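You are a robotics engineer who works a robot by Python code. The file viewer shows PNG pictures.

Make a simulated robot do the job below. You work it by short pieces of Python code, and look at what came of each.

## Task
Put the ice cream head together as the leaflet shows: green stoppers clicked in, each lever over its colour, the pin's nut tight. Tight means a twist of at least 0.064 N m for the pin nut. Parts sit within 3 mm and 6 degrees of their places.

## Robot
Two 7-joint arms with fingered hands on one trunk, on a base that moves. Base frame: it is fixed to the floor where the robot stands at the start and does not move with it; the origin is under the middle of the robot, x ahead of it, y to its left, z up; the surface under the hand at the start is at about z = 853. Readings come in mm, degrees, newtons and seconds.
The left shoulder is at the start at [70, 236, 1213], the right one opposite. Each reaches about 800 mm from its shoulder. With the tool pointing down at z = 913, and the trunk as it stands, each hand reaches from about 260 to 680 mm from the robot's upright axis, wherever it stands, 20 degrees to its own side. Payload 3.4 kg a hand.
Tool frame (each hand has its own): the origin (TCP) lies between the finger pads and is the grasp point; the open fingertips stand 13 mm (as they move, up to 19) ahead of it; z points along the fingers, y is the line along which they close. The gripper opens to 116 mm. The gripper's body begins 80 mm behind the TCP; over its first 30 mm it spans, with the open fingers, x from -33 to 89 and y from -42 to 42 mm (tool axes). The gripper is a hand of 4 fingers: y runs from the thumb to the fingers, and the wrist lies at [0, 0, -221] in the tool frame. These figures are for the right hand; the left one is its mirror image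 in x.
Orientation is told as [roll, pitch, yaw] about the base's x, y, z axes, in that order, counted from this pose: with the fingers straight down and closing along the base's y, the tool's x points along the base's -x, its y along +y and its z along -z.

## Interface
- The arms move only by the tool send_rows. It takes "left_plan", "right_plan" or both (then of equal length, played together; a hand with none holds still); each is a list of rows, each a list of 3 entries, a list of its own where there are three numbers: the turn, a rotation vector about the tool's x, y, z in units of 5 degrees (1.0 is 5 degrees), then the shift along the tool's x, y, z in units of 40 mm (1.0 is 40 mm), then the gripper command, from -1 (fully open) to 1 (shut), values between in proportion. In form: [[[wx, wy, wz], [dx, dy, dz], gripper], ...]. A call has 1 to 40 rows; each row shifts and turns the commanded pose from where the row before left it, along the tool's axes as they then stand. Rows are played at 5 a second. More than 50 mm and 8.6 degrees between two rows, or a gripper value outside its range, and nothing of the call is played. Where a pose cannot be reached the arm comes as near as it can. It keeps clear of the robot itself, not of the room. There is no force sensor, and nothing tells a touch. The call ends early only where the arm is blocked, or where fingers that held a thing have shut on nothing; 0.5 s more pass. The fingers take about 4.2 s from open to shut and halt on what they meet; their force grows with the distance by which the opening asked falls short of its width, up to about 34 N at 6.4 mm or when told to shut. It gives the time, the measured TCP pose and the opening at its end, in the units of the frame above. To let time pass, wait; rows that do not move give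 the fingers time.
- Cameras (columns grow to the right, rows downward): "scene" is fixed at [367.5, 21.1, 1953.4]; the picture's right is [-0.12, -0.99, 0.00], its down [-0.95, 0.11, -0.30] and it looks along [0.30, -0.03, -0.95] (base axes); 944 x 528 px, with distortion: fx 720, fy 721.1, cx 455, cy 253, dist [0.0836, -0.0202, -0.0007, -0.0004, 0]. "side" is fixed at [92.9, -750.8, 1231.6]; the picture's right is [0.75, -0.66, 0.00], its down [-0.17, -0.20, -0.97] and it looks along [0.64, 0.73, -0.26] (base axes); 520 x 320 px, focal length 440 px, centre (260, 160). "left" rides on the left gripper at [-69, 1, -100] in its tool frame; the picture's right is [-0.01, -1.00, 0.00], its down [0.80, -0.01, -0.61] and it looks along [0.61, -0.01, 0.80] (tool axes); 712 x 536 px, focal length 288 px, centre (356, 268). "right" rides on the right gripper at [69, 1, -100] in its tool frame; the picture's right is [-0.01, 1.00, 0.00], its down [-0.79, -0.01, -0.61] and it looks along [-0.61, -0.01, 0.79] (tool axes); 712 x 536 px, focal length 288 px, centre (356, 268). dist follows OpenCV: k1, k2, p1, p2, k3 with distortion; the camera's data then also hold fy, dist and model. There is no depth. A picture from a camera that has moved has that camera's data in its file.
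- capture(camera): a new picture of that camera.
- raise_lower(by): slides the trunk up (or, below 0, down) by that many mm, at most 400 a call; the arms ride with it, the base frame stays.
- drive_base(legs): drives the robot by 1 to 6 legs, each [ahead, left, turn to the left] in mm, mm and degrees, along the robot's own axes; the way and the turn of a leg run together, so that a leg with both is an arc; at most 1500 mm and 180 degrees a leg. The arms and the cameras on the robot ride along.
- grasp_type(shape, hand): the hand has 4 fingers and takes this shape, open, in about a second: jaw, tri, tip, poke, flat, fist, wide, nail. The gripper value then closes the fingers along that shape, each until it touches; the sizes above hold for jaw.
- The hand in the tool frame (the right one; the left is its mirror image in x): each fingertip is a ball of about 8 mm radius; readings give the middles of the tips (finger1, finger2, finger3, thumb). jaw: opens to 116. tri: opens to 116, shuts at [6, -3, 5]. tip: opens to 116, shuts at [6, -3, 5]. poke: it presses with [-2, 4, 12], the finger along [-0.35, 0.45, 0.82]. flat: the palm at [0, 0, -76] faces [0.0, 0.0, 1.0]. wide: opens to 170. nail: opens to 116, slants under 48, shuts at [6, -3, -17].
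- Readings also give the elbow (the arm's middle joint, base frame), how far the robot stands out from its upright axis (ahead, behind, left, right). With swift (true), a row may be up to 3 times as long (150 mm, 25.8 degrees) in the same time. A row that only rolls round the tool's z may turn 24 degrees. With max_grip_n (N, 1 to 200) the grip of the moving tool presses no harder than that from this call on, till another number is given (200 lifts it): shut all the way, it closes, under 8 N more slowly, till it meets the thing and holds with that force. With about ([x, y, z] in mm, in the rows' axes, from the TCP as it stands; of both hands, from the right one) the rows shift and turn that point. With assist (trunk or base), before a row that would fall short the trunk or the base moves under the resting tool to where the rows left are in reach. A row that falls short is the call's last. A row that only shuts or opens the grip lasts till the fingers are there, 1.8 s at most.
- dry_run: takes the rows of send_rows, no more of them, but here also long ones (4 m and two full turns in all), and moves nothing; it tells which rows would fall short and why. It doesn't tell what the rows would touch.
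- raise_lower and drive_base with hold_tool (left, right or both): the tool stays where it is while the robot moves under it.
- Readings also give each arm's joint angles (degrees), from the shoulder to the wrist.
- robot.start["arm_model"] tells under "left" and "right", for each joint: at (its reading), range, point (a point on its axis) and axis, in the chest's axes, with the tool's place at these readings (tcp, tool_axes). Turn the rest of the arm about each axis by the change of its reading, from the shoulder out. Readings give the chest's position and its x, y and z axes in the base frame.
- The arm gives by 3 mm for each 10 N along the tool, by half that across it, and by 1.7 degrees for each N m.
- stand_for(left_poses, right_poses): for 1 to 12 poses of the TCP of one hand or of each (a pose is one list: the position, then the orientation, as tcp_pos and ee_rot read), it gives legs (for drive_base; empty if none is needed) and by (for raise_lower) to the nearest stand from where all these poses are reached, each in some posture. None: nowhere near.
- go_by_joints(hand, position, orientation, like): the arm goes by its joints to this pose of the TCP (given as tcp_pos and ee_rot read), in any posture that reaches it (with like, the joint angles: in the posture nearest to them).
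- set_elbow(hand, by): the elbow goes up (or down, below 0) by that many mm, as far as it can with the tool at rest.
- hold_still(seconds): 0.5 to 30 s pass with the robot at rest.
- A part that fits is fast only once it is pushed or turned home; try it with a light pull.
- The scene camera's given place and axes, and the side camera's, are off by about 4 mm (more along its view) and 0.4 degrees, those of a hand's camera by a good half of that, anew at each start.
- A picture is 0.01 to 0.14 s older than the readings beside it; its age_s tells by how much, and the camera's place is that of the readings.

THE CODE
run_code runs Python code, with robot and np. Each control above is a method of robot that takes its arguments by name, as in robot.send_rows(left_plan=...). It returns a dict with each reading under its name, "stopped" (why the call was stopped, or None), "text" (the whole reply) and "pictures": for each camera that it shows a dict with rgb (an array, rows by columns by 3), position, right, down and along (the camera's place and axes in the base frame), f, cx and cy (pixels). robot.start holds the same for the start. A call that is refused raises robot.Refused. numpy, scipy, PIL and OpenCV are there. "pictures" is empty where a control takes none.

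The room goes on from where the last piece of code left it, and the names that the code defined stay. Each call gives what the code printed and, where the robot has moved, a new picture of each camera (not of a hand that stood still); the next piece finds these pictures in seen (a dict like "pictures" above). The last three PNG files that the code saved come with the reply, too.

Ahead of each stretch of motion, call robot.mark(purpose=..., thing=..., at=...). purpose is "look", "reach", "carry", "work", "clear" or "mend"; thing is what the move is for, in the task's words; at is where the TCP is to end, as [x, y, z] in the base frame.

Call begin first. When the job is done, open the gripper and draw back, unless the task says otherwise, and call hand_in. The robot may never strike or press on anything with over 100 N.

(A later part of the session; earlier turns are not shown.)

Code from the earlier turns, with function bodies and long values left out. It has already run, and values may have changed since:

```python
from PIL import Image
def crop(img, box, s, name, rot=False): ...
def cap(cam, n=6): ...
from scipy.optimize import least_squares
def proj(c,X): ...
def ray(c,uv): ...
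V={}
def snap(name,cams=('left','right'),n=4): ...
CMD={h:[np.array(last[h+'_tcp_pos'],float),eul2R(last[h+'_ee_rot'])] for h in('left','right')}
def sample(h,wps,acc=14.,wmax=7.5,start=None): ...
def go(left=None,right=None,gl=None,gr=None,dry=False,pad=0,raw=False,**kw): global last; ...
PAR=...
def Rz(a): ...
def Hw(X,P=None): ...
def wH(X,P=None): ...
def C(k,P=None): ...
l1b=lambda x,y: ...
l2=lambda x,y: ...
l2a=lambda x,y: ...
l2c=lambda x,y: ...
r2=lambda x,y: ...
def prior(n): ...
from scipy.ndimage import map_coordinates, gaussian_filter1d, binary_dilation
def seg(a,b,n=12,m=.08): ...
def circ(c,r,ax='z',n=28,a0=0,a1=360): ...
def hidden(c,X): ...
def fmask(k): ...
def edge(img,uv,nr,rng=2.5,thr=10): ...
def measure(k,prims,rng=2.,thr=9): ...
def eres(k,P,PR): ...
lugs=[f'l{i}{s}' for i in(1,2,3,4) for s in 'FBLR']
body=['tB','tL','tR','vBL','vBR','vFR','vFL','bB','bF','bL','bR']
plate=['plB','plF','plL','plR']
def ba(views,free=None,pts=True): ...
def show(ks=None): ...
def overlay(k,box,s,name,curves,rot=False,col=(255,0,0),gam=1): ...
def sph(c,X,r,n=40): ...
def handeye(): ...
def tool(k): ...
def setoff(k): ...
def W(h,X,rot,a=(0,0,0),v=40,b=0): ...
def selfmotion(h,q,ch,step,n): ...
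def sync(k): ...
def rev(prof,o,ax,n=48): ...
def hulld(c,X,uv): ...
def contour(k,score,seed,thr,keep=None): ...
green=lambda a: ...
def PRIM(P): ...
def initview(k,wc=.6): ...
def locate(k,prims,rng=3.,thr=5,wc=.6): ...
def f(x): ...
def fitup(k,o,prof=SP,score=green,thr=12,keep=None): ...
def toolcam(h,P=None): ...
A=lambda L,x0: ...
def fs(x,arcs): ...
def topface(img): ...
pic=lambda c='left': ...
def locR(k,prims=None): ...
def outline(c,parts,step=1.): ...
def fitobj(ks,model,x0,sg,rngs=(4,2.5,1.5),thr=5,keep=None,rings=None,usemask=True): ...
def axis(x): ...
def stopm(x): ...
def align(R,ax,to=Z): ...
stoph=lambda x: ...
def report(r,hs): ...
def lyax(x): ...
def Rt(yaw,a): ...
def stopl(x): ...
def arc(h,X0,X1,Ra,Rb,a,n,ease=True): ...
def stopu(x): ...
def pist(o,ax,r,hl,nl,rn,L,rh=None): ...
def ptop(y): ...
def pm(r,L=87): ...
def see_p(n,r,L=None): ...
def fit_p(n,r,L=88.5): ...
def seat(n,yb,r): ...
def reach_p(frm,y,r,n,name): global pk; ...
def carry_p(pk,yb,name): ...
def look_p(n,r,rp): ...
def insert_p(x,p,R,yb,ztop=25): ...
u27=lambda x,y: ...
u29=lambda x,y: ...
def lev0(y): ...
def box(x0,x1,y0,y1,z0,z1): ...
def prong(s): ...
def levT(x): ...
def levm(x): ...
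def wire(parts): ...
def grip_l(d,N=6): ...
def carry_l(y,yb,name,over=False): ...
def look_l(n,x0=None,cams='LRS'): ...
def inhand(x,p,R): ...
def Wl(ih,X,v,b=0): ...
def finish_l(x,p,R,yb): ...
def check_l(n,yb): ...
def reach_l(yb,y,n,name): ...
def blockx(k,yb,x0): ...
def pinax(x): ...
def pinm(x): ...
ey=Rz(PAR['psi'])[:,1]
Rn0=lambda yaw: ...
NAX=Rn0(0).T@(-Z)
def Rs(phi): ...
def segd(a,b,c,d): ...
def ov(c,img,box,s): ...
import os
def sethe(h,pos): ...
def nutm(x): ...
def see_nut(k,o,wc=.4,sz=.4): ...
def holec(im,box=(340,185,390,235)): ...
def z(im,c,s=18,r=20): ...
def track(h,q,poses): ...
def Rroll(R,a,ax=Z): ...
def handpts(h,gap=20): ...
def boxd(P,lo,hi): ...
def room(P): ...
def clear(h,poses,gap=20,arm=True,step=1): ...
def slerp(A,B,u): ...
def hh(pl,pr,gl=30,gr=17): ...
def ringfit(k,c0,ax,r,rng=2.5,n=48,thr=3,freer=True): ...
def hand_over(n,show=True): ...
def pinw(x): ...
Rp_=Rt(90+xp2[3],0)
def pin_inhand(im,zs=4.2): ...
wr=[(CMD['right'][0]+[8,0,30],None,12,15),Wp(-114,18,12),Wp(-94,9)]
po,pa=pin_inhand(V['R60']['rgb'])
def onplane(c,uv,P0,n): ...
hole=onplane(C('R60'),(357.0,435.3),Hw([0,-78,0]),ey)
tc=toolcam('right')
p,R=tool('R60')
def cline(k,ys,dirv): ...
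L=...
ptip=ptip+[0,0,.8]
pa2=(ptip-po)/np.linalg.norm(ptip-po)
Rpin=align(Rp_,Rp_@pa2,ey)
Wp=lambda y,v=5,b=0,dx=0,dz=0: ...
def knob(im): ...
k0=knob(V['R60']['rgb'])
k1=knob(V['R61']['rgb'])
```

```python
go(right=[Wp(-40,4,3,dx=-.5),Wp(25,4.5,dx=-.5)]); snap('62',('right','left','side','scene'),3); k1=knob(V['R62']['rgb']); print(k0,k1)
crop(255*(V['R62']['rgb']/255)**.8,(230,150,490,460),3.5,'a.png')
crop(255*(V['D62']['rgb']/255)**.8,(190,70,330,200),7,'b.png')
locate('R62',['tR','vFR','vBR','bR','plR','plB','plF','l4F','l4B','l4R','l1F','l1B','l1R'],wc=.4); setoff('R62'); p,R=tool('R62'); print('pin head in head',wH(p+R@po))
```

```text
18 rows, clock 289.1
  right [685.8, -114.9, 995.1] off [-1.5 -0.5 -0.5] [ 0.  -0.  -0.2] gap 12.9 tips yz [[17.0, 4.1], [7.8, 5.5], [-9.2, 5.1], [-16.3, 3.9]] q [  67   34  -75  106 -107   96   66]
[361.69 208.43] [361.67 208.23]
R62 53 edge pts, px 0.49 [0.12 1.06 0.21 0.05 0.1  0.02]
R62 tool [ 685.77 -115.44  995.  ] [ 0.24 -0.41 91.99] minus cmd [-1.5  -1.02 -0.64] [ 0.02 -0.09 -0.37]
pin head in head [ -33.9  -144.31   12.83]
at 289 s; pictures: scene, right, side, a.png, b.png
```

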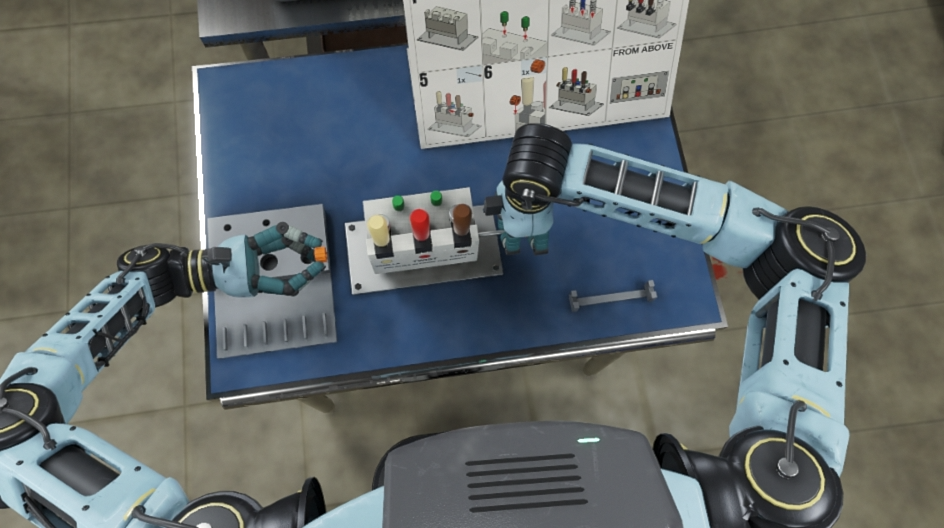

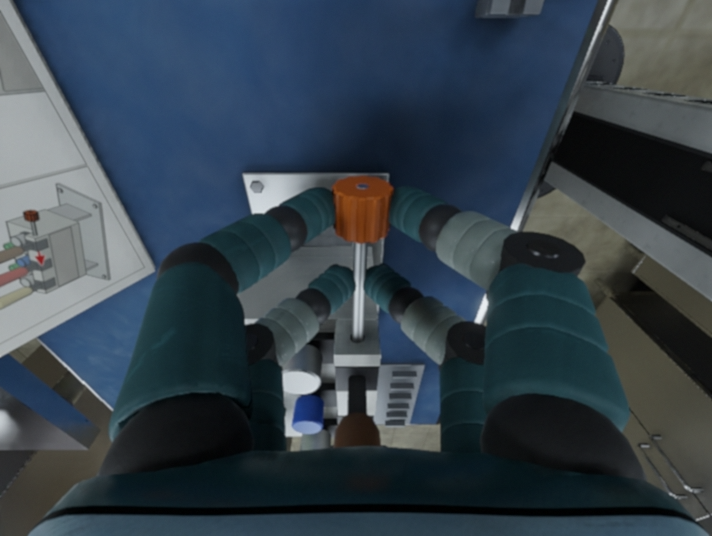

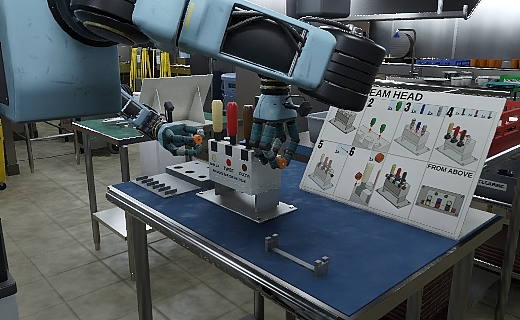

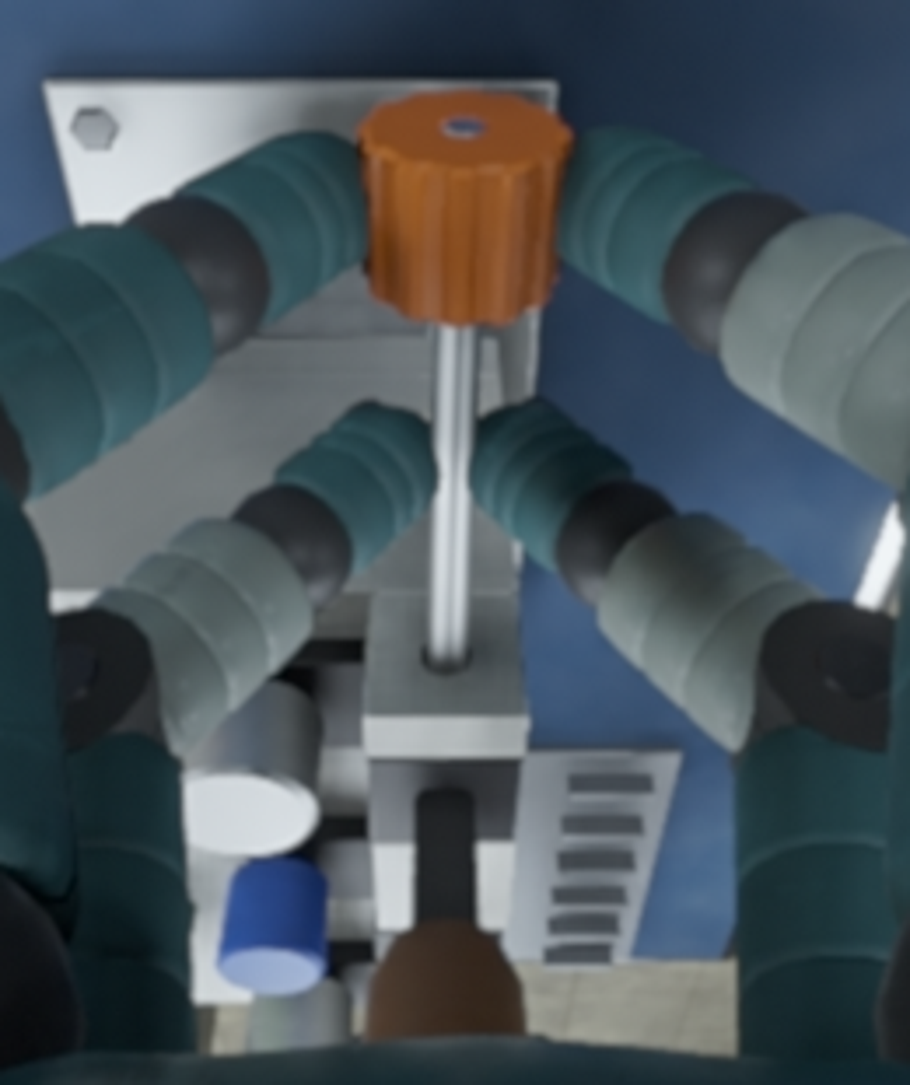

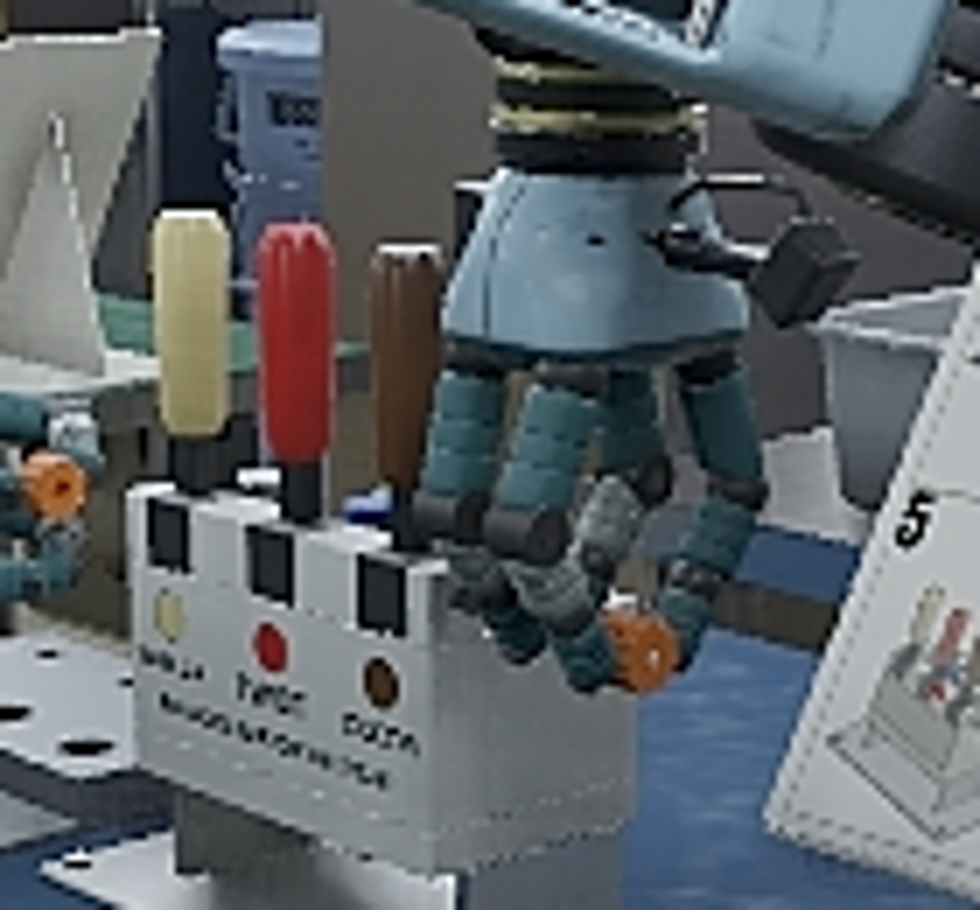

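```python
Rk=Rt(90+PAR['psi'],28)
Wk=lambda y,v=5,b=0,dx=0,dz=0:W('right',Hw([-33+dx,y-11.5,12.6+dz]),Rk,[-19,.2,4.6],v,b)   # y: the knob's inner face
wr=[Wk(-144.3,14)]
clear('right',sample('right',wr+[Wk(-78,20)]),17)
robot.mark(purpose='reach',thing="the pin's knob",at=wr[0][0].round().tolist())
go(gr=31)
go(right=wr); snap('63',('right','left','side','scene'),3)
locate('R63',['tR','vFR','vBR','bR','plR','plB','plF','l4F','l4B','l4R','l1F','l1B','l1R'],wc=.4); setoff('R63'); p,R=tool('R63')
x0=np.r_[Hw([-33,-144.3,12]),1,.5,11.2,18,2.8,66]
km=lambda x:pinm(x)[:1]
xk=fitobj(['R63','D63'],km,x0,[2,.7,.7,.2,.2,.1,.2,.1,.1],rngs=(4,2,1.5)); print(wH(xk[:3]),'pinch in tool',R.T@(xk[:3]-11.5*pinax(xk)-p))
overlay('R63',(230,170,490,420),4,'a.png',pinm(xk)[0]+[sph(C('R63'),p+R@t,7.5) for t in V['R63']['tips']],gam=.8)
```

```text
right 13 {'head': (1, 12, 16), 'tops': (12, 12, 24), 'levers': (17, 12, 16), 'table': (110, 8, 8), 'tray': (253, 12, 24), 'stand': (93, 8, 0), 'board': (198, 8, 12)}
   q end [ 68.  47. -82. 107. -90.  63.  54.] min margin (28, np.float64(0.0))
1 rows, clock 290.2
  right [687.2, -115.6, 995.3] off [-0.1 -1.2 -0.3] [ 0.1 -0.  -0.2] gap 31.9 tips yz [[24.4, 4.0], [23.5, 4.5], [-23.1, 5.3], [-24.1, 4.8]] q [  67   34  -75  105 -107   96   65]
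9 rows, clock 292.6
  right [687.1, -156.2, 986.4] off [-2.4 -1.9  0.1] [-0.2 -0.3  0.2] gap 31.7 tips yz [[22.4, 4.3], [23.5, 4.5], [-23.6, 5.6], [-22.8, 4.6]] q [ 52  56 -64 110 -91  71  44]
R63 74 edge pts, px 0.29 [ 0.76  0.64  0.67 -0.01  0.07  0.12]
R63 tool [ 687.8  -156.67  986.21] [ -0.45 -27.77  91.42] minus cmd [-1.7  -2.38 -0.07] [-0.2  -0.5  -0.15]
fit [ 686.84 -124.31  987.86    0.98    0.53   10.9    17.95    2.8    66.  ] +- [0.06 0.49 0.2  0.19 0.2  0.06 0.18 0.1  0.1 ] {'R63': 164, 'D63': 20} res 0.37
[ -33.43 -143.71    9.96] pinch in tool [-19.2    0.32   8.35]
at 293 s; pictures: scene, right, side, a.png
```

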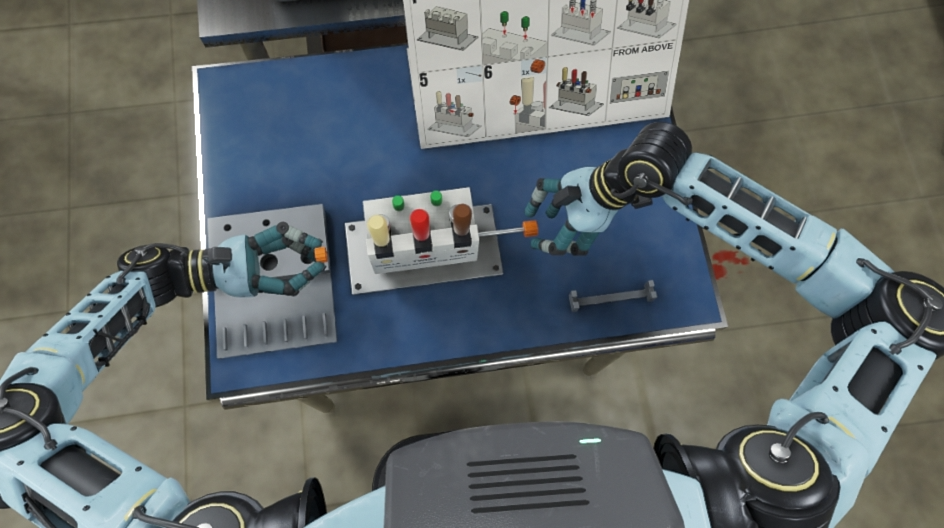

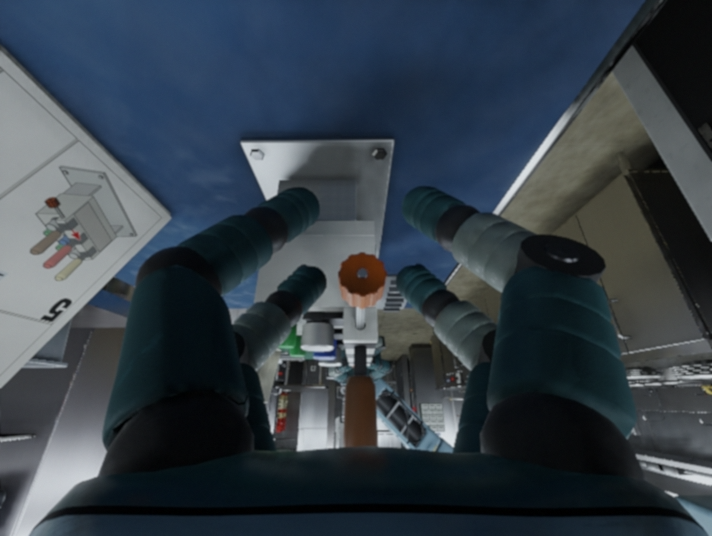

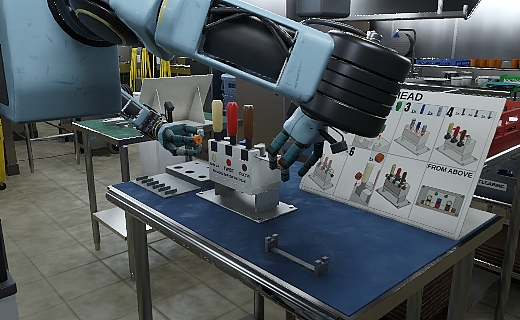

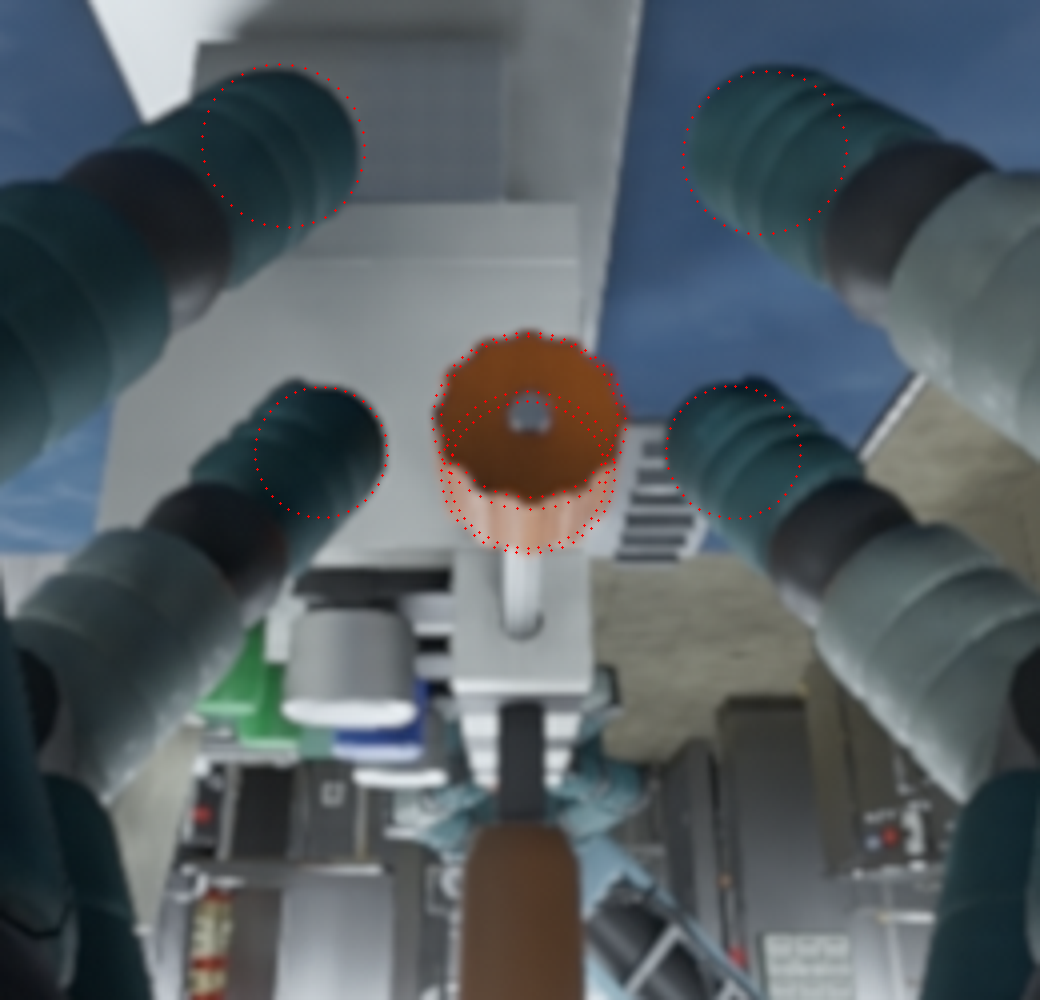

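```python
print(wH(onplane(C('R63'),(362.5,273),Hw([0,-162,0]),ey)))
go(right=[(CMD['right'][0]+Rk@[0,.2,3.0],None,5)],gr=0,max_grip_n=6,pad=7)
def knob(im):
    m=(im[240:325,325:400,0]-im[240:325,325:400,2]-15).clip(0,15); yy,xx=np.mgrid[240:325,325:400]; return np.round([(m*xx).sum()/m.sum(),(m*yy).sum()/m.sum(),m.sum()/15],2)
ra=cap('right',6)['rgb']; k0=knob(ra)
robot.mark(purpose='work',thing='the pin',at=Wk(-78)[0].round().tolist())
go(right=[Wk(-136,3,2,dz=.6),Wk(-83,3.8,dz=.6)]); snap('64',('right','left','side','scene'),3); print(k0,knob(V['R64']['rgb']))
Image.fromarray(np.hstack([np.array(Image.fromarray((255*(im/255)**.8).astype(np.uint8)).crop((290,220,430,380)).resize((700,800),Image.BICUBIC)) for im in (ra,V['R64']['rgb'])])).save('a.png')
Image.fromarray(np.hstack([np.array(Image.fromarray(V[k]['rgb'].astype(np.uint8)).crop((260,0,410,180)).resize((675,810),Image.BICUBIC)) for k in('L63','L64')])).save('b.png')
crop(V['S64']['rgb'],(300,180,560,300),5.5,'c.png')
```

```text
[ -33.48 -162.      9.63]
8 rows, clock 294.7
  right [689.3, -155.4, 983.8] off [ 0.  -2.5  0.2] [-0.2 -0.3  0.2] gap 3.7 tips yz [[8.2, 3.8], [16.8, 5.6], [-16.8, 4.7], [-4.7, 4.5]] q [ 52  56 -64 109 -92  71  44]
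18 rows, clock 298.9
  right [688.5, -94.4, 987.0] off [-0.1 -2.8  0.7] [-0.1 -0.1  0.1] gap 4.7 tips yz [[8.2, 3.8], [16.8, 5.6], [-16.8, 4.7], [-4.7, 4.5]] q [ 56  46 -68 108 -96  71  53]
[ 360.86  284.49 2069.58] [ 361.23  284.47 2210.11]
at 299 s; pictures: scene, right, side, a.png, b.png, c.png
```

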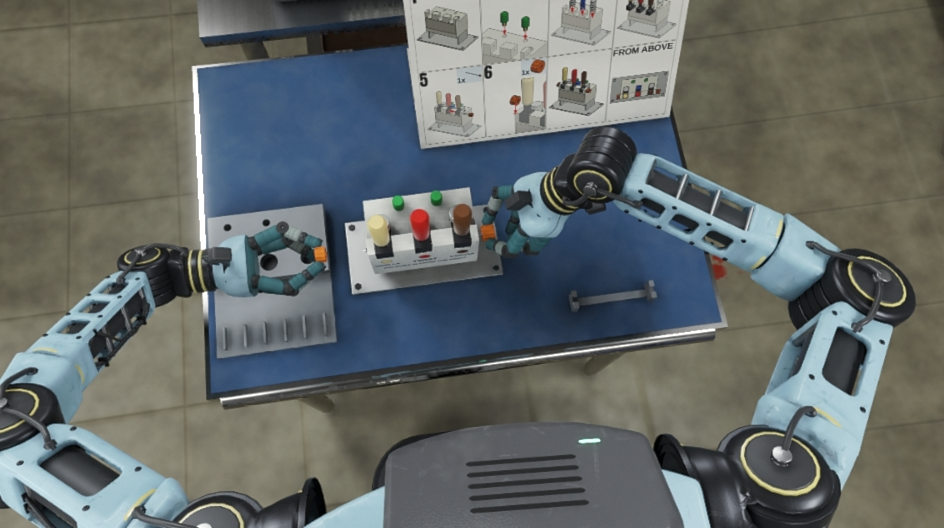

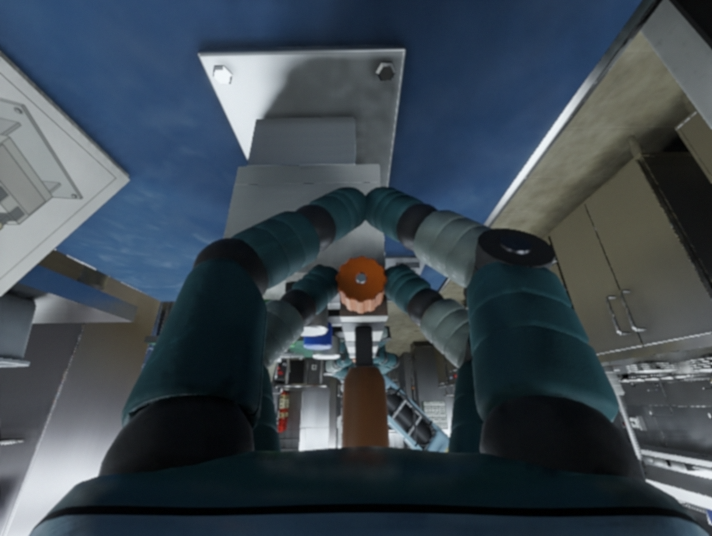

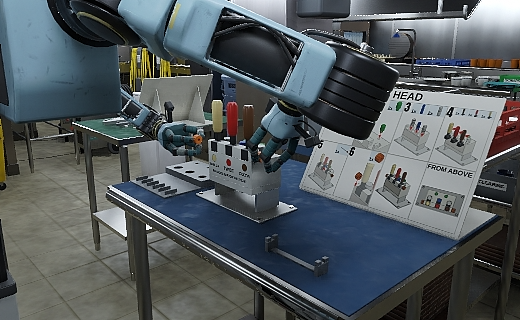

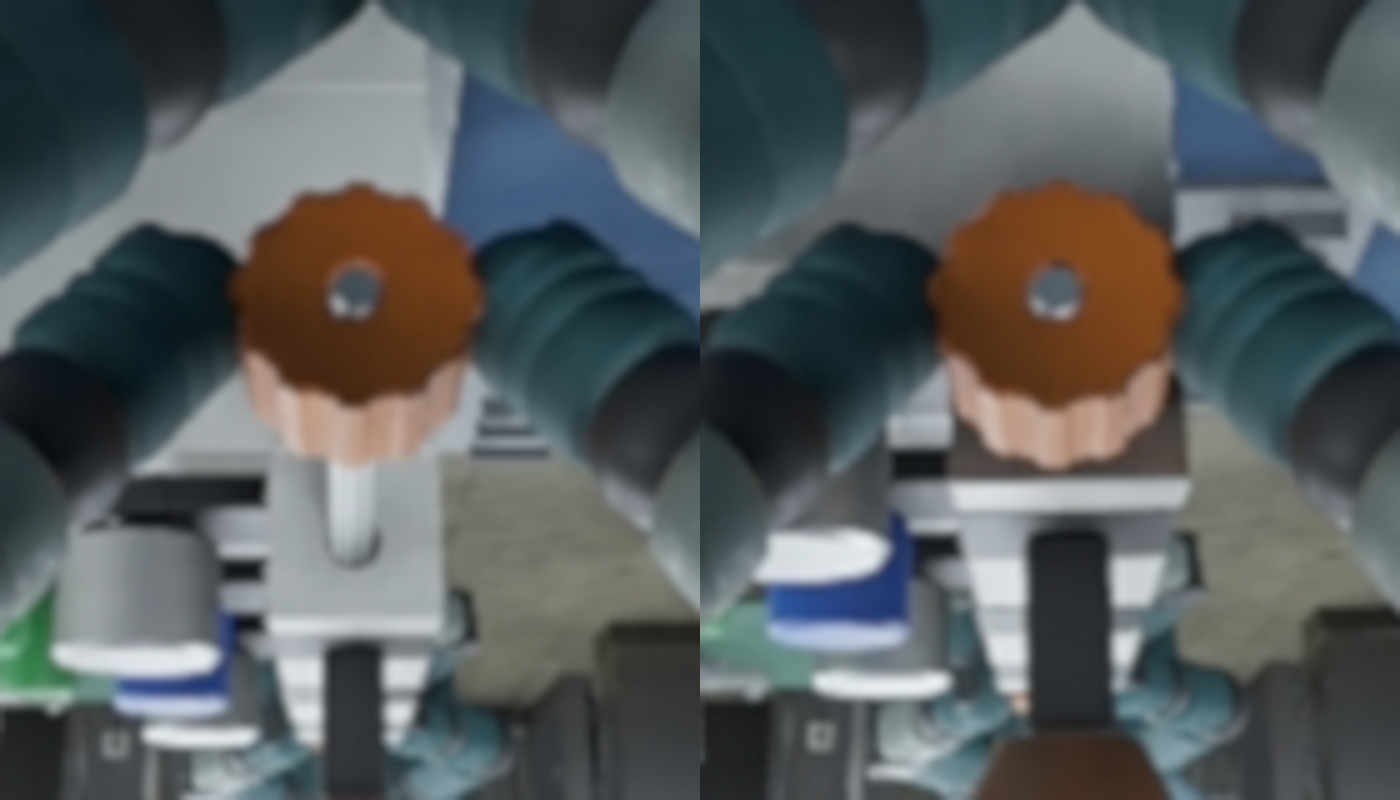

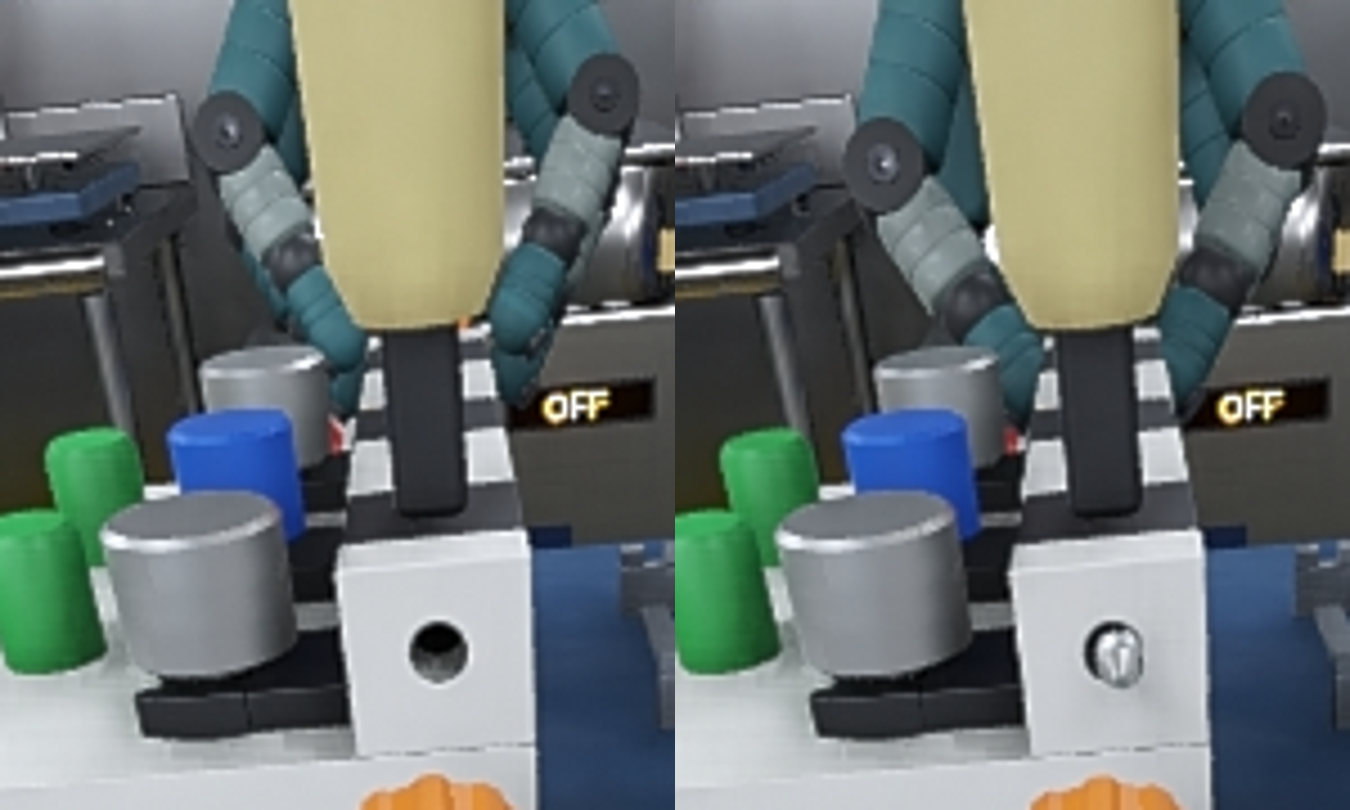

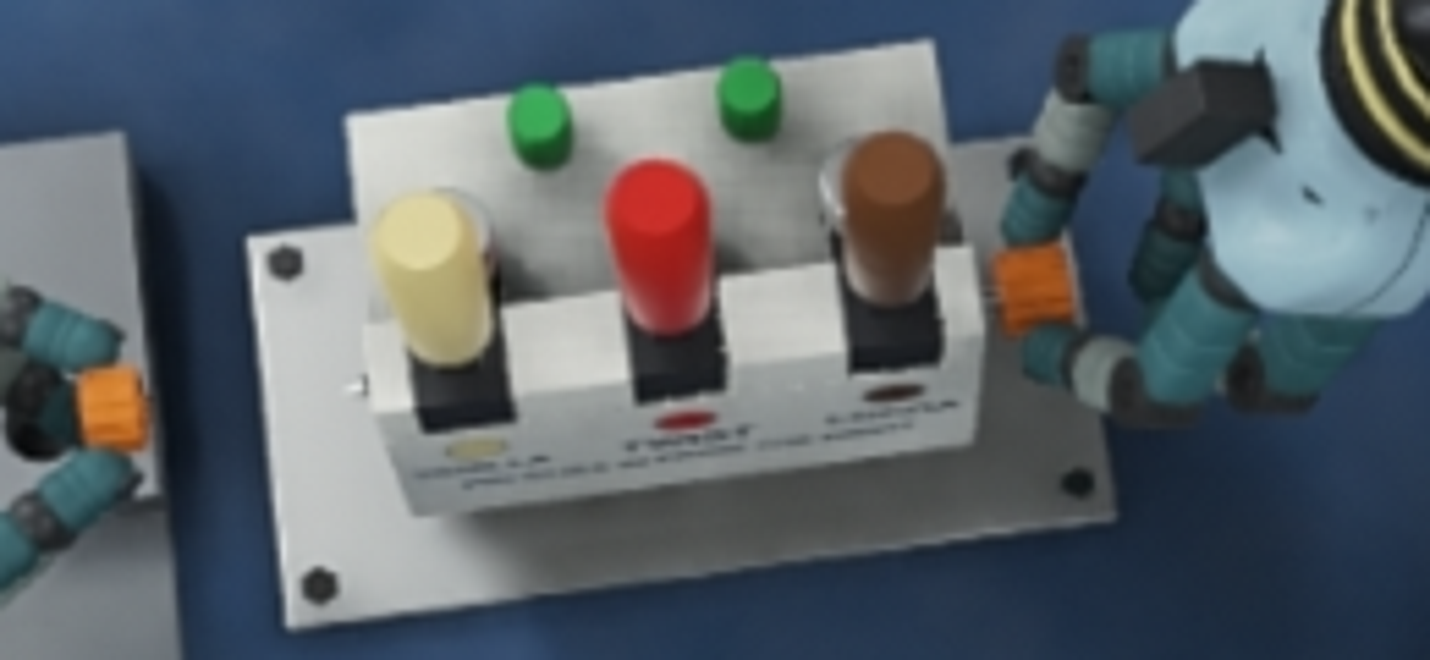

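```python
go(right=[Wk(-76.8,2,dz=.4,dx=-.9)]); snap('65',('right','left','side','scene'),5); print(k0,knob(V['R65']['rgb']))
locate('L65',body+lugs+plate,wc=.4); setoff('L65'); pL,RL=tool('L65')
c_,r_,n_,e_=ringfit('L65',pL+RL@[-18.3,.5,1.3],RL@NAX,3.1); aO=RL.T@(c_-pL); print('nut outer face in tool',aO,r_,e_,'in head',wH(c_),'axis',Rz(PAR['psi']).T@RL@NAX)
Image.fromarray(np.hstack([np.array(Image.fromarray((255*(im/255)**.8).astype(np.uint8)).crop((290,220,430,380)).resize((700,800),Image.BICUBIC)) for im in (V['R64']['rgb'],V['R65']['rgb'])])).save('a.png')
overlay('L65',(310,115,400,245),9,'b.png',rev([(3.65,78),(3,85.5),(1.2,92)],Hw([-33,0,13.3]),ey,20)+rev([(11,0),(11,14),(3.1,0)],c_,RL@NAX))
overlay('S65',(340,225,390,275),12,'t.png',[np.array([Hw([-33,y,13.3]) for y in(78,82,86,90,94)])]); A_=np.array(Image.open('t.png'))
overlay('S65',(460,208,510,258),12,'t.png',[np.array([Hw([-33,y,13.3]) for y in(-78,-96)])]+rev([(11,-78),(11,-96)],Hw([-33,0,13.3]),ey,30)); B_=np.array(Image.open('t.png')); os.remove('t.png')
Image.fromarray(np.hstack([A_,B_])).save('c.png')
```

```text
4 rows, clock 300.2
  right [686.3, -87.5, 986.2] off [-1.3 -2.   0.1] [-0.1 -0.1  0.1] gap 4.2 tips yz [[8.2, 3.8], [16.8, 5.6], [-16.8, 4.7], [-4.7, 4.5]] q [ 56  46 -68 108 -97  71  54]
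[ 360.86  284.49 2069.58] [ 360.92  283.88 2225.87]
L65 115 edge pts, px 0.43 [-0.26  0.43  1.06  0.15 -0.12 -0.08]
L65 tool [684.03 173.92 973.07] [  44.2   -82.82 -133.34] minus cmd [3.29 1.78 0.21] [0.3  0.04 0.05]
nut outer face in tool [-18.52   1.12   1.28] 3.14607257982295 0.13034971533004572 in head [-31.6  151.57  13.53] axis [-0.01 -1.   -0.01]
at 300 s; pictures: scene, right, side, a.png, b.png, c.png
```

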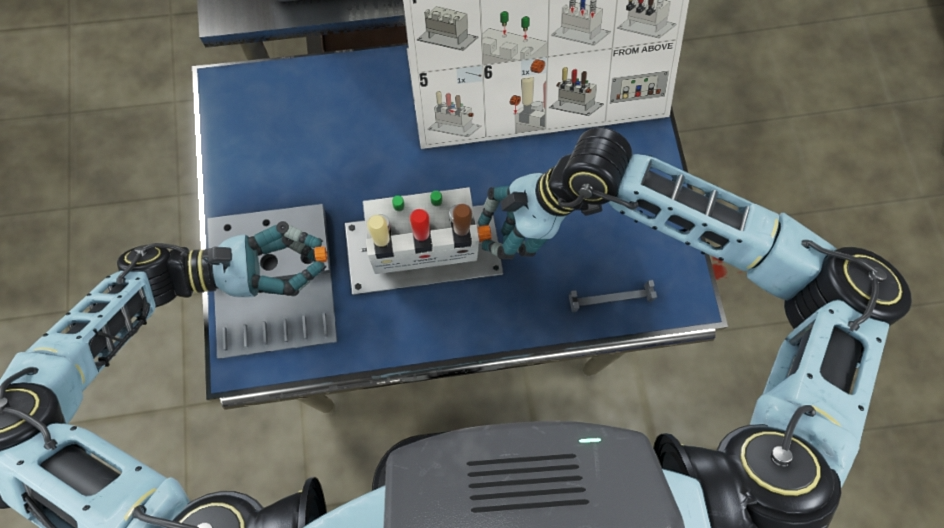

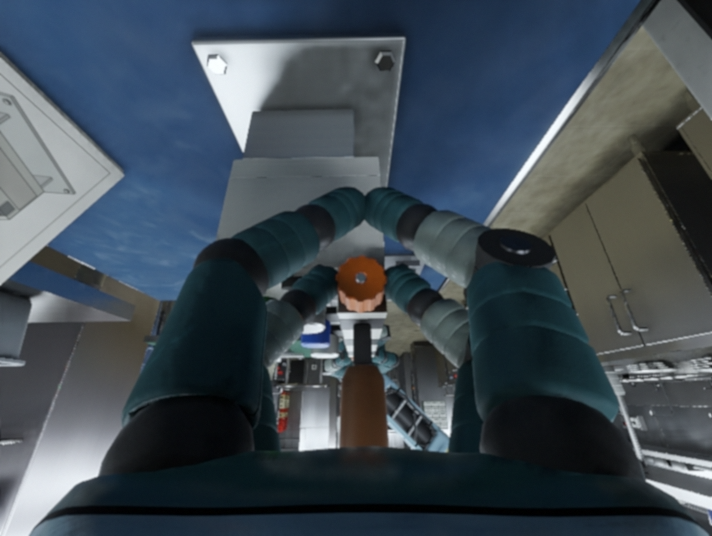

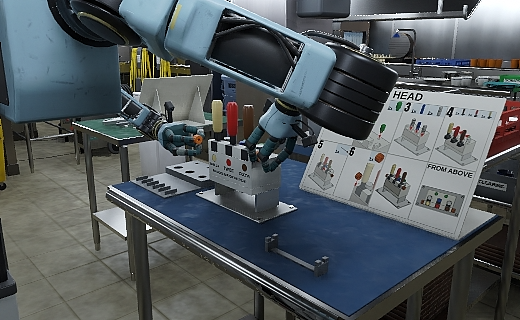

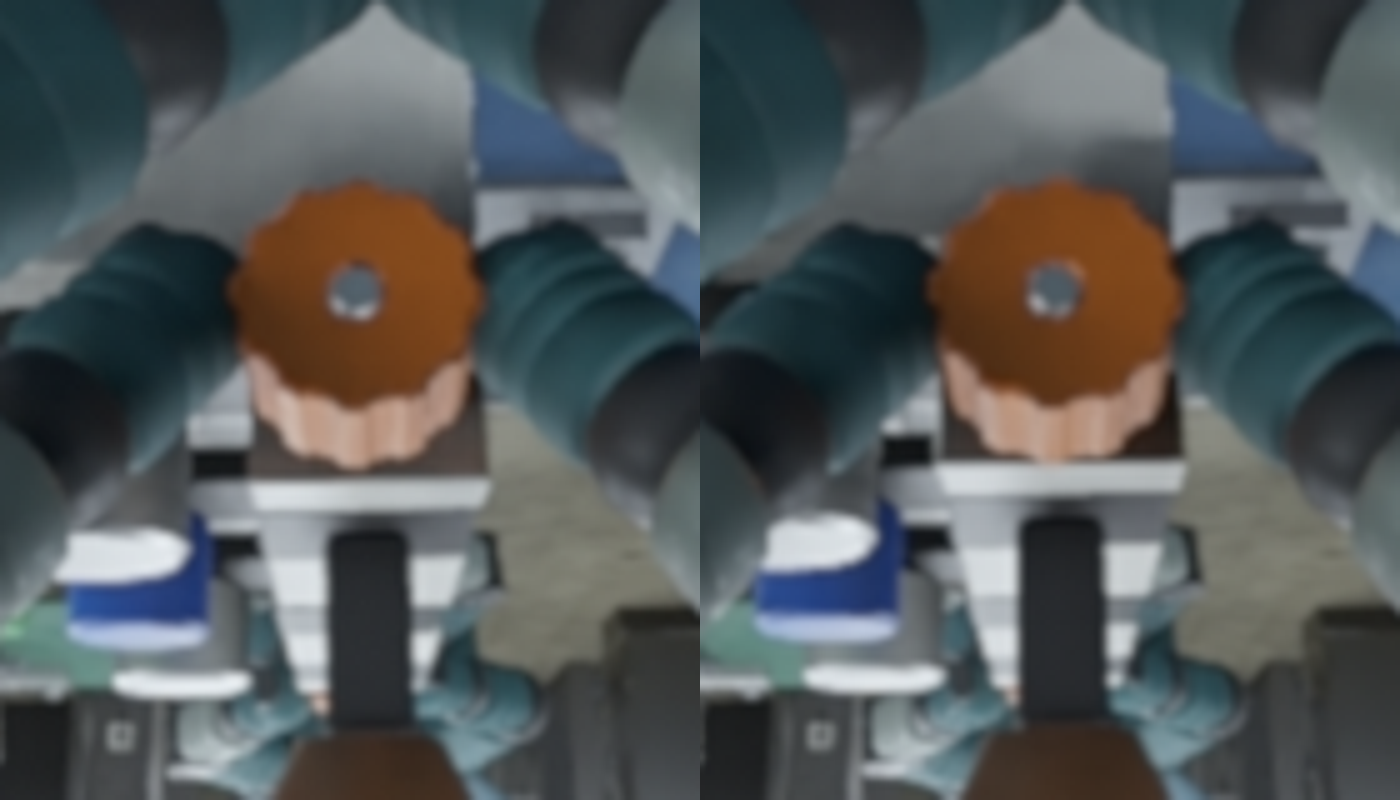

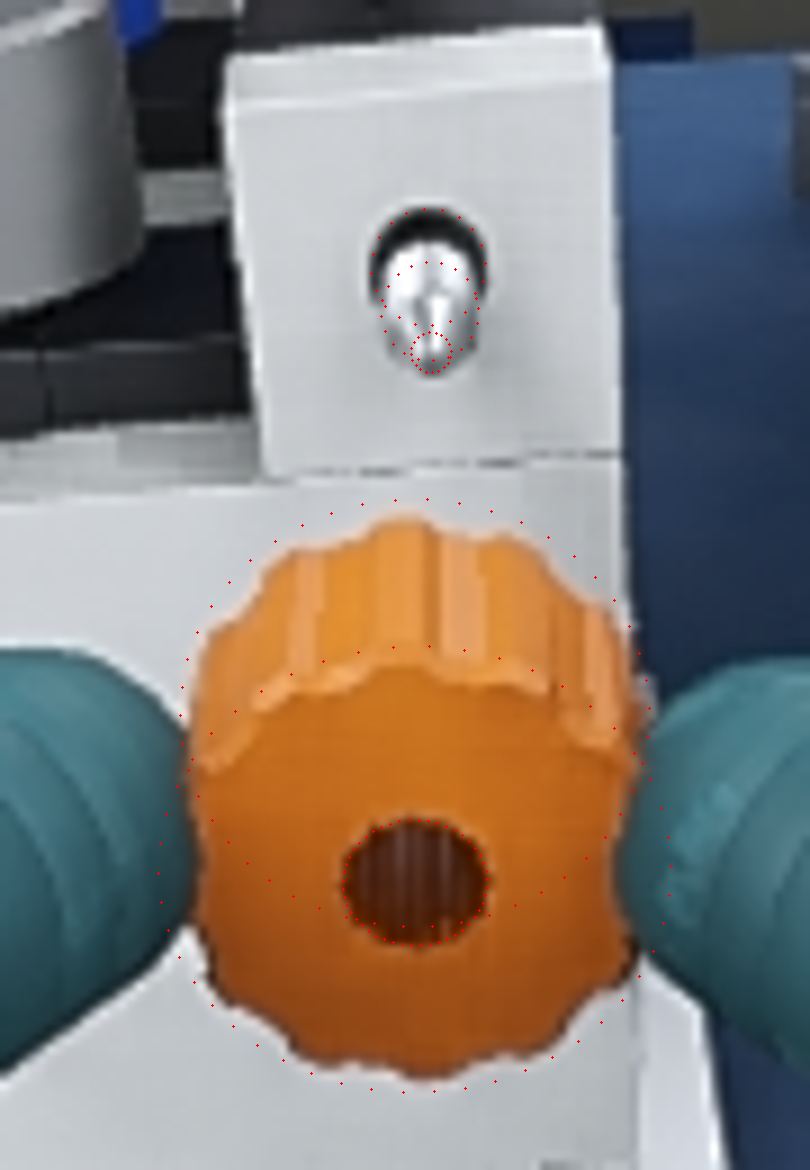

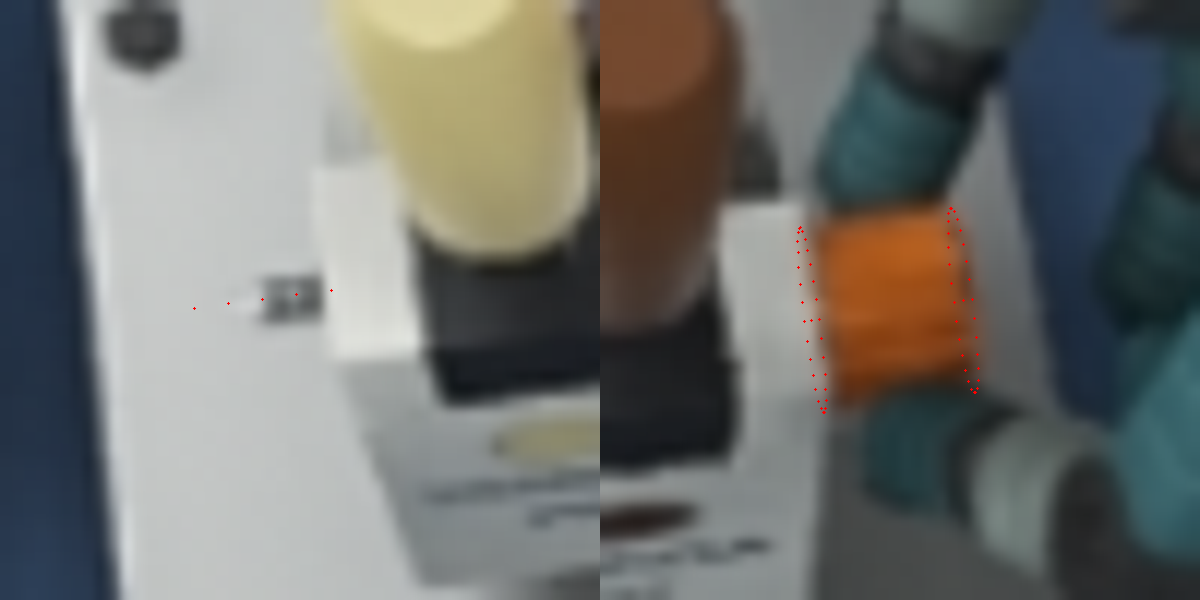

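```python
tl_=toolcam('left')
def nutcurves(x,S,n=144):
    ax=np.array([np.tan(np.radians(x[3])),np.tan(np.radians(x[4])),1.]); ax/=np.linalg.norm(ax); a=np.cross([0,1,0],ax); a/=np.linalg.norm(a); b=np.cross(ax,a)
    t=np.linspace(0,2*np.pi,n,endpoint=False); r=S[0]-S[1]+S[1]*np.clip(np.cos(12*(t-np.radians(x[5])))*.9+.3,0,1)
    U=a*np.cos(t)[:,None]+b*np.sin(t)[:,None]
    return x[:3]+U*r[:,None], x[:3]+U[::3]*S[2], (x[:3]+S[3]*ax+U*r[:,None]), t
def nutmeas(im,x,S,rg,sel):
    out=[]; cs=nutcurves(x,S); t=np.degrees(cs[3])
    for X,m in zip(cs[:3],[sel[0](t),np.ones(48,bool),sel[1](t)]):
        u=proj(tl_,X); c=u.mean(0); nn=(u-c)/np.linalg.norm(u-c,axis=1)[:,None]; d,ok=edge(im,u,nn,rg,3); out.append((u+nn*d[:,None],nn,ok&m))
    return out
def nutres(x,S,M): return np.concatenate([((proj(tl_,X)-u)*n).sum(1)[ok] for X,(u,n,ok) in zip(nutcurves(x,S)[:3],M)])
near=lambda t,c,w:np.abs((t-c+180)%360-180)<w
SEL={'L54':(lambda t:near(t,0,115)|near(t,150,25),lambda t:near(t,150,25)),'L55':(lambda t:near(t,0,115)|near(t,150,25),lambda t:near(t,150,25)),
     'L56':(lambda t:near(t,0,55)|near(t,150,25),lambda t:near(t,150,25)),'L65':(lambda t:near(t,0,55)|near(t,180,50),lambda t:near(t,180,65))}
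S_=np.array([10.8,.7,3.12,14]); X_={'L54':[-21.5,1.3,36.7,-4.8,.5,0],'L55':[-19.8,.9,1,-4.8,.5,0],'L56':[-18.3,.5,1.3,-4.8,.5,0],'L65':[-18.5,1.1,1.3,-4.8,.5,0]}; X_={k:np.array(v,float) for k,v in X_.items()}; ks=list(X_)
for rg in(3,2,1.5,1.2):
    M={k:nutmeas(V[k]['rgb'],X_[k],S_,rg,SEL[k]) for k in ks}
    def f(v):
        S=v[:4]; X=v[4:].reshape(-1,6); o=np.concatenate([nutres(x,S,M[k]) for x,k in zip(X,ks)])/.3
        return np.r_[np.sign(o)*np.sqrt(2*np.log1p(o*o/2)),(X[0,2]-X[1,2]-35.7)/.3,(X[0,3:]-X[1,3:])/.2,(S[3]-14)/.5]
    v0=np.r_[S_,np.concatenate([X_[k] for k in ks])]; s=least_squares(lambda d:f(v0+d),0*v0,jac='3-point'); v=v0+s.x; S_=v[:4]; X_=dict(zip(ks,v[4:].reshape(-1,6)))
print(S_); [print(k,X_[k]) for k in ks]; print(np.sqrt(np.diag(np.linalg.inv(s.jac.T@s.jac)))[-6:])
ims=[]
for k in('L55','L65'):
    overlay({**tl_,'rgb':V[k]['rgb']},(320,165,392,242),9,'t.png',nutcurves(X_[k],S_)[:3],col=(0,0,255),gam=.8); ims.append(np.array(Image.open('t.png')))
os.remove('t.png'); Image.fromarray(np.hstack(ims)).save('a.png')
```

```text
[11.2   0.65  3.31 13.79]
L54 [-19.5    1.15  42.27  -6.24   1.93  -6.88]
L55 [-16.88   0.71   6.54  -6.14   2.01  -6.92]
L56 [-15.31   0.32   7.13  -5.48   2.67  -5.4 ]
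L65 [-15.06   1.08   7.93  -6.47  -0.33  -3.83]
[0.59 0.02 1.17 0.25 0.2  0.19]
at 300 s; pictures: a.png
```

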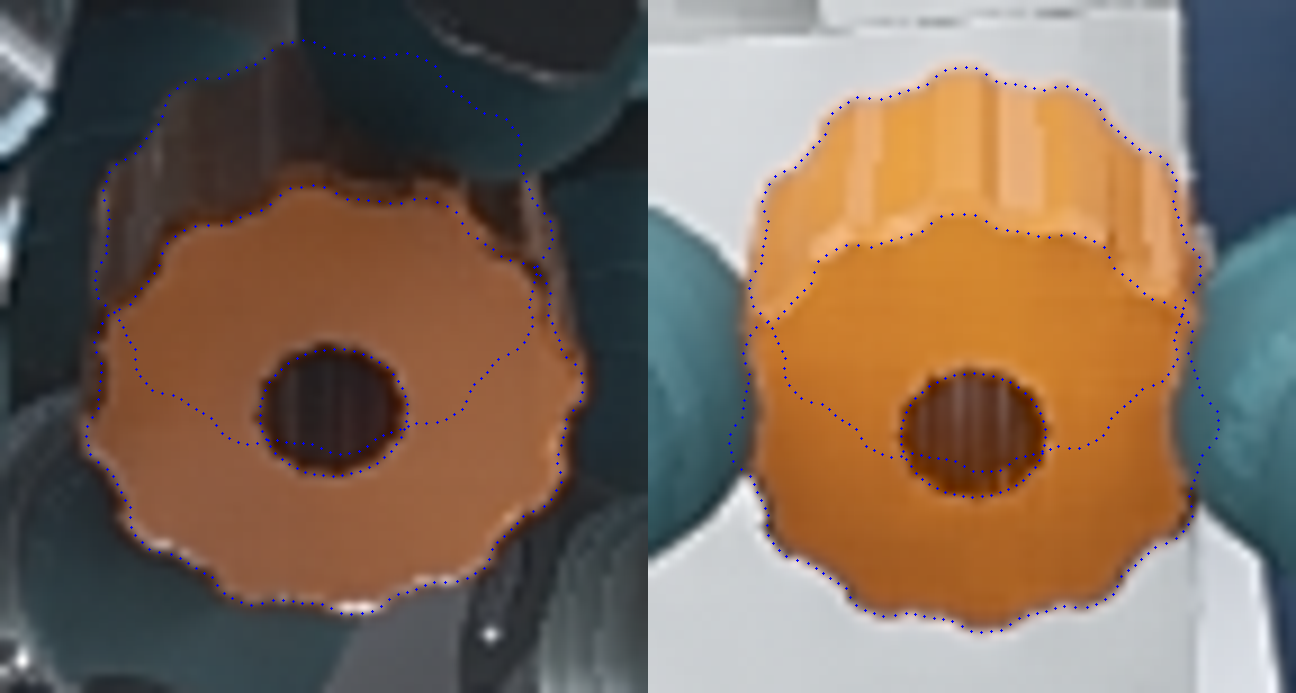

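```python
S_=np.array([10.62,.62,3.14,13.07])
def nut_inhand(im,x0,show=None):
    x=np.array(x0,float)
    for rg in(4,2.5,1.5,1.2):
        M=nutmeas(im,x,S_,rg,SEL['L65'])
        def f(v): o=nutres(v,S_,M)/.3; return np.sign(o)*np.sqrt(2*np.log1p(o*o/2))
        x=x+least_squares(lambda d:f(x+d),0*x,jac='3-point').x
    if show: overlay({**tl_,'rgb':im},(300,130,412,260),8,show,nutcurves(x,S_)[:3],col=(0,0,255),gam=.8)
    return x
xN=nut_inhand(V['L65']['rgb'],[-17.9,1.08,2.3,-6.5,-.3,-3.8]); print(xN)
nax=axis(xN)/np.linalg.norm(axis(xN)); aI=xN[:3]+13*nax
Rsn=lambda phi:align(Rs(phi),Rs(phi)@nax,-ey)
Wn=lambda y,phi,v=5,b=0,dx=0,dz=0:W('left',Hw([-33+dx,y,13.1+dz]),Rsn(phi),aI,v,b)   # y: the nut's inner face
def look_n(n,x0=None,prims=None):
    global xN
    snap(n,('left','right','scene'),4); k='L'+n
    locate(k,prims or body+lugs+plate,wc=.5); pL,RL=tool(k); xN=nut_inhand(V[k]['rgb'],xN if x0 is None else x0,'a.png'); a=axis(xN)/np.linalg.norm(axis(xN))
    print('nut in hand',xN,'inner face',wH(pL+RL@(xN[:3]+13*a)),'axis',np.degrees(Rz(PAR['psi']).T@RL@a)[[0,2]],'hand-cmd',pL-CMD['left'][0],'knob',knob(V['R'+n]['rgb']))
    overlay('S'+n,(310,200,510,290),7,'b.png',[np.array([Hw([-33+s*13,y,13.3]) for y in(78,91,-78,-96) for s in(1,-1)])])
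robot.mark(purpose='carry',thing="the pin's nut",at=Wn(84,-380)[0].round().tolist())
go(left=[Wn(100,-380,12,3),Wn(94,-380,4)]); look_n('66')
ph=np.arange(-380,-59,20); go(left=[Wn(80,a)[:2]+(0,) for a in ph],raw=True,dry=True); clear('left',[Wn(78,a) for a in ph],17)
```

```text
[-17.89   1.11   2.3   -6.49  -0.34  -3.82]
11 rows, clock 302.9
  left [675.3, 130.7, 975.3] off [2.8 1.9 0.6] [ 0.1 -0.   0. ] gap 9.7 tips yz [[18.2, 5.0], [5.0, 4.2], [-7.3, 4.5], [-14.4, 4.1]] q [  65   58 -109   82    5   65  157]
L66 95 edge pts, px 0.32 [-0.24 -0.06  0.32  0.1  -0.04  0.03]
nut in hand [-17.97   1.17   2.16  -7.03  -0.83  -4.67] inner face [-33.45  94.26  13.06] axis [-0.36  0.86] hand-cmd [ 2.84  1.87 -0.1 ] knob [ 360.87  284.06 2219.18]
17 rows every row is in reach
left fingertips at the last pose, as now bent (base frame): [[692.0, 109.0, 977.0], [653.0, 114.0, 970.0], [647.0, 113.0, 980.0], [675.0, 110.0, 1006.0]]
left 17 {'head': (-1, 15, 0), 'tops': (11, 11, 8), 'levers': (11, 14, 8), 'table': (46, 10, 50), 'tray': (22, 10, 50), 'stand': (275, 16, 16), 'board': (929, 0, 59)}
   q end [   9.   33.  -16.   81.  -58.   86. -127.] min margin (15, np.float64(0.0))
at 303 s; pictures: scene, left, side, a.png, b.png
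```

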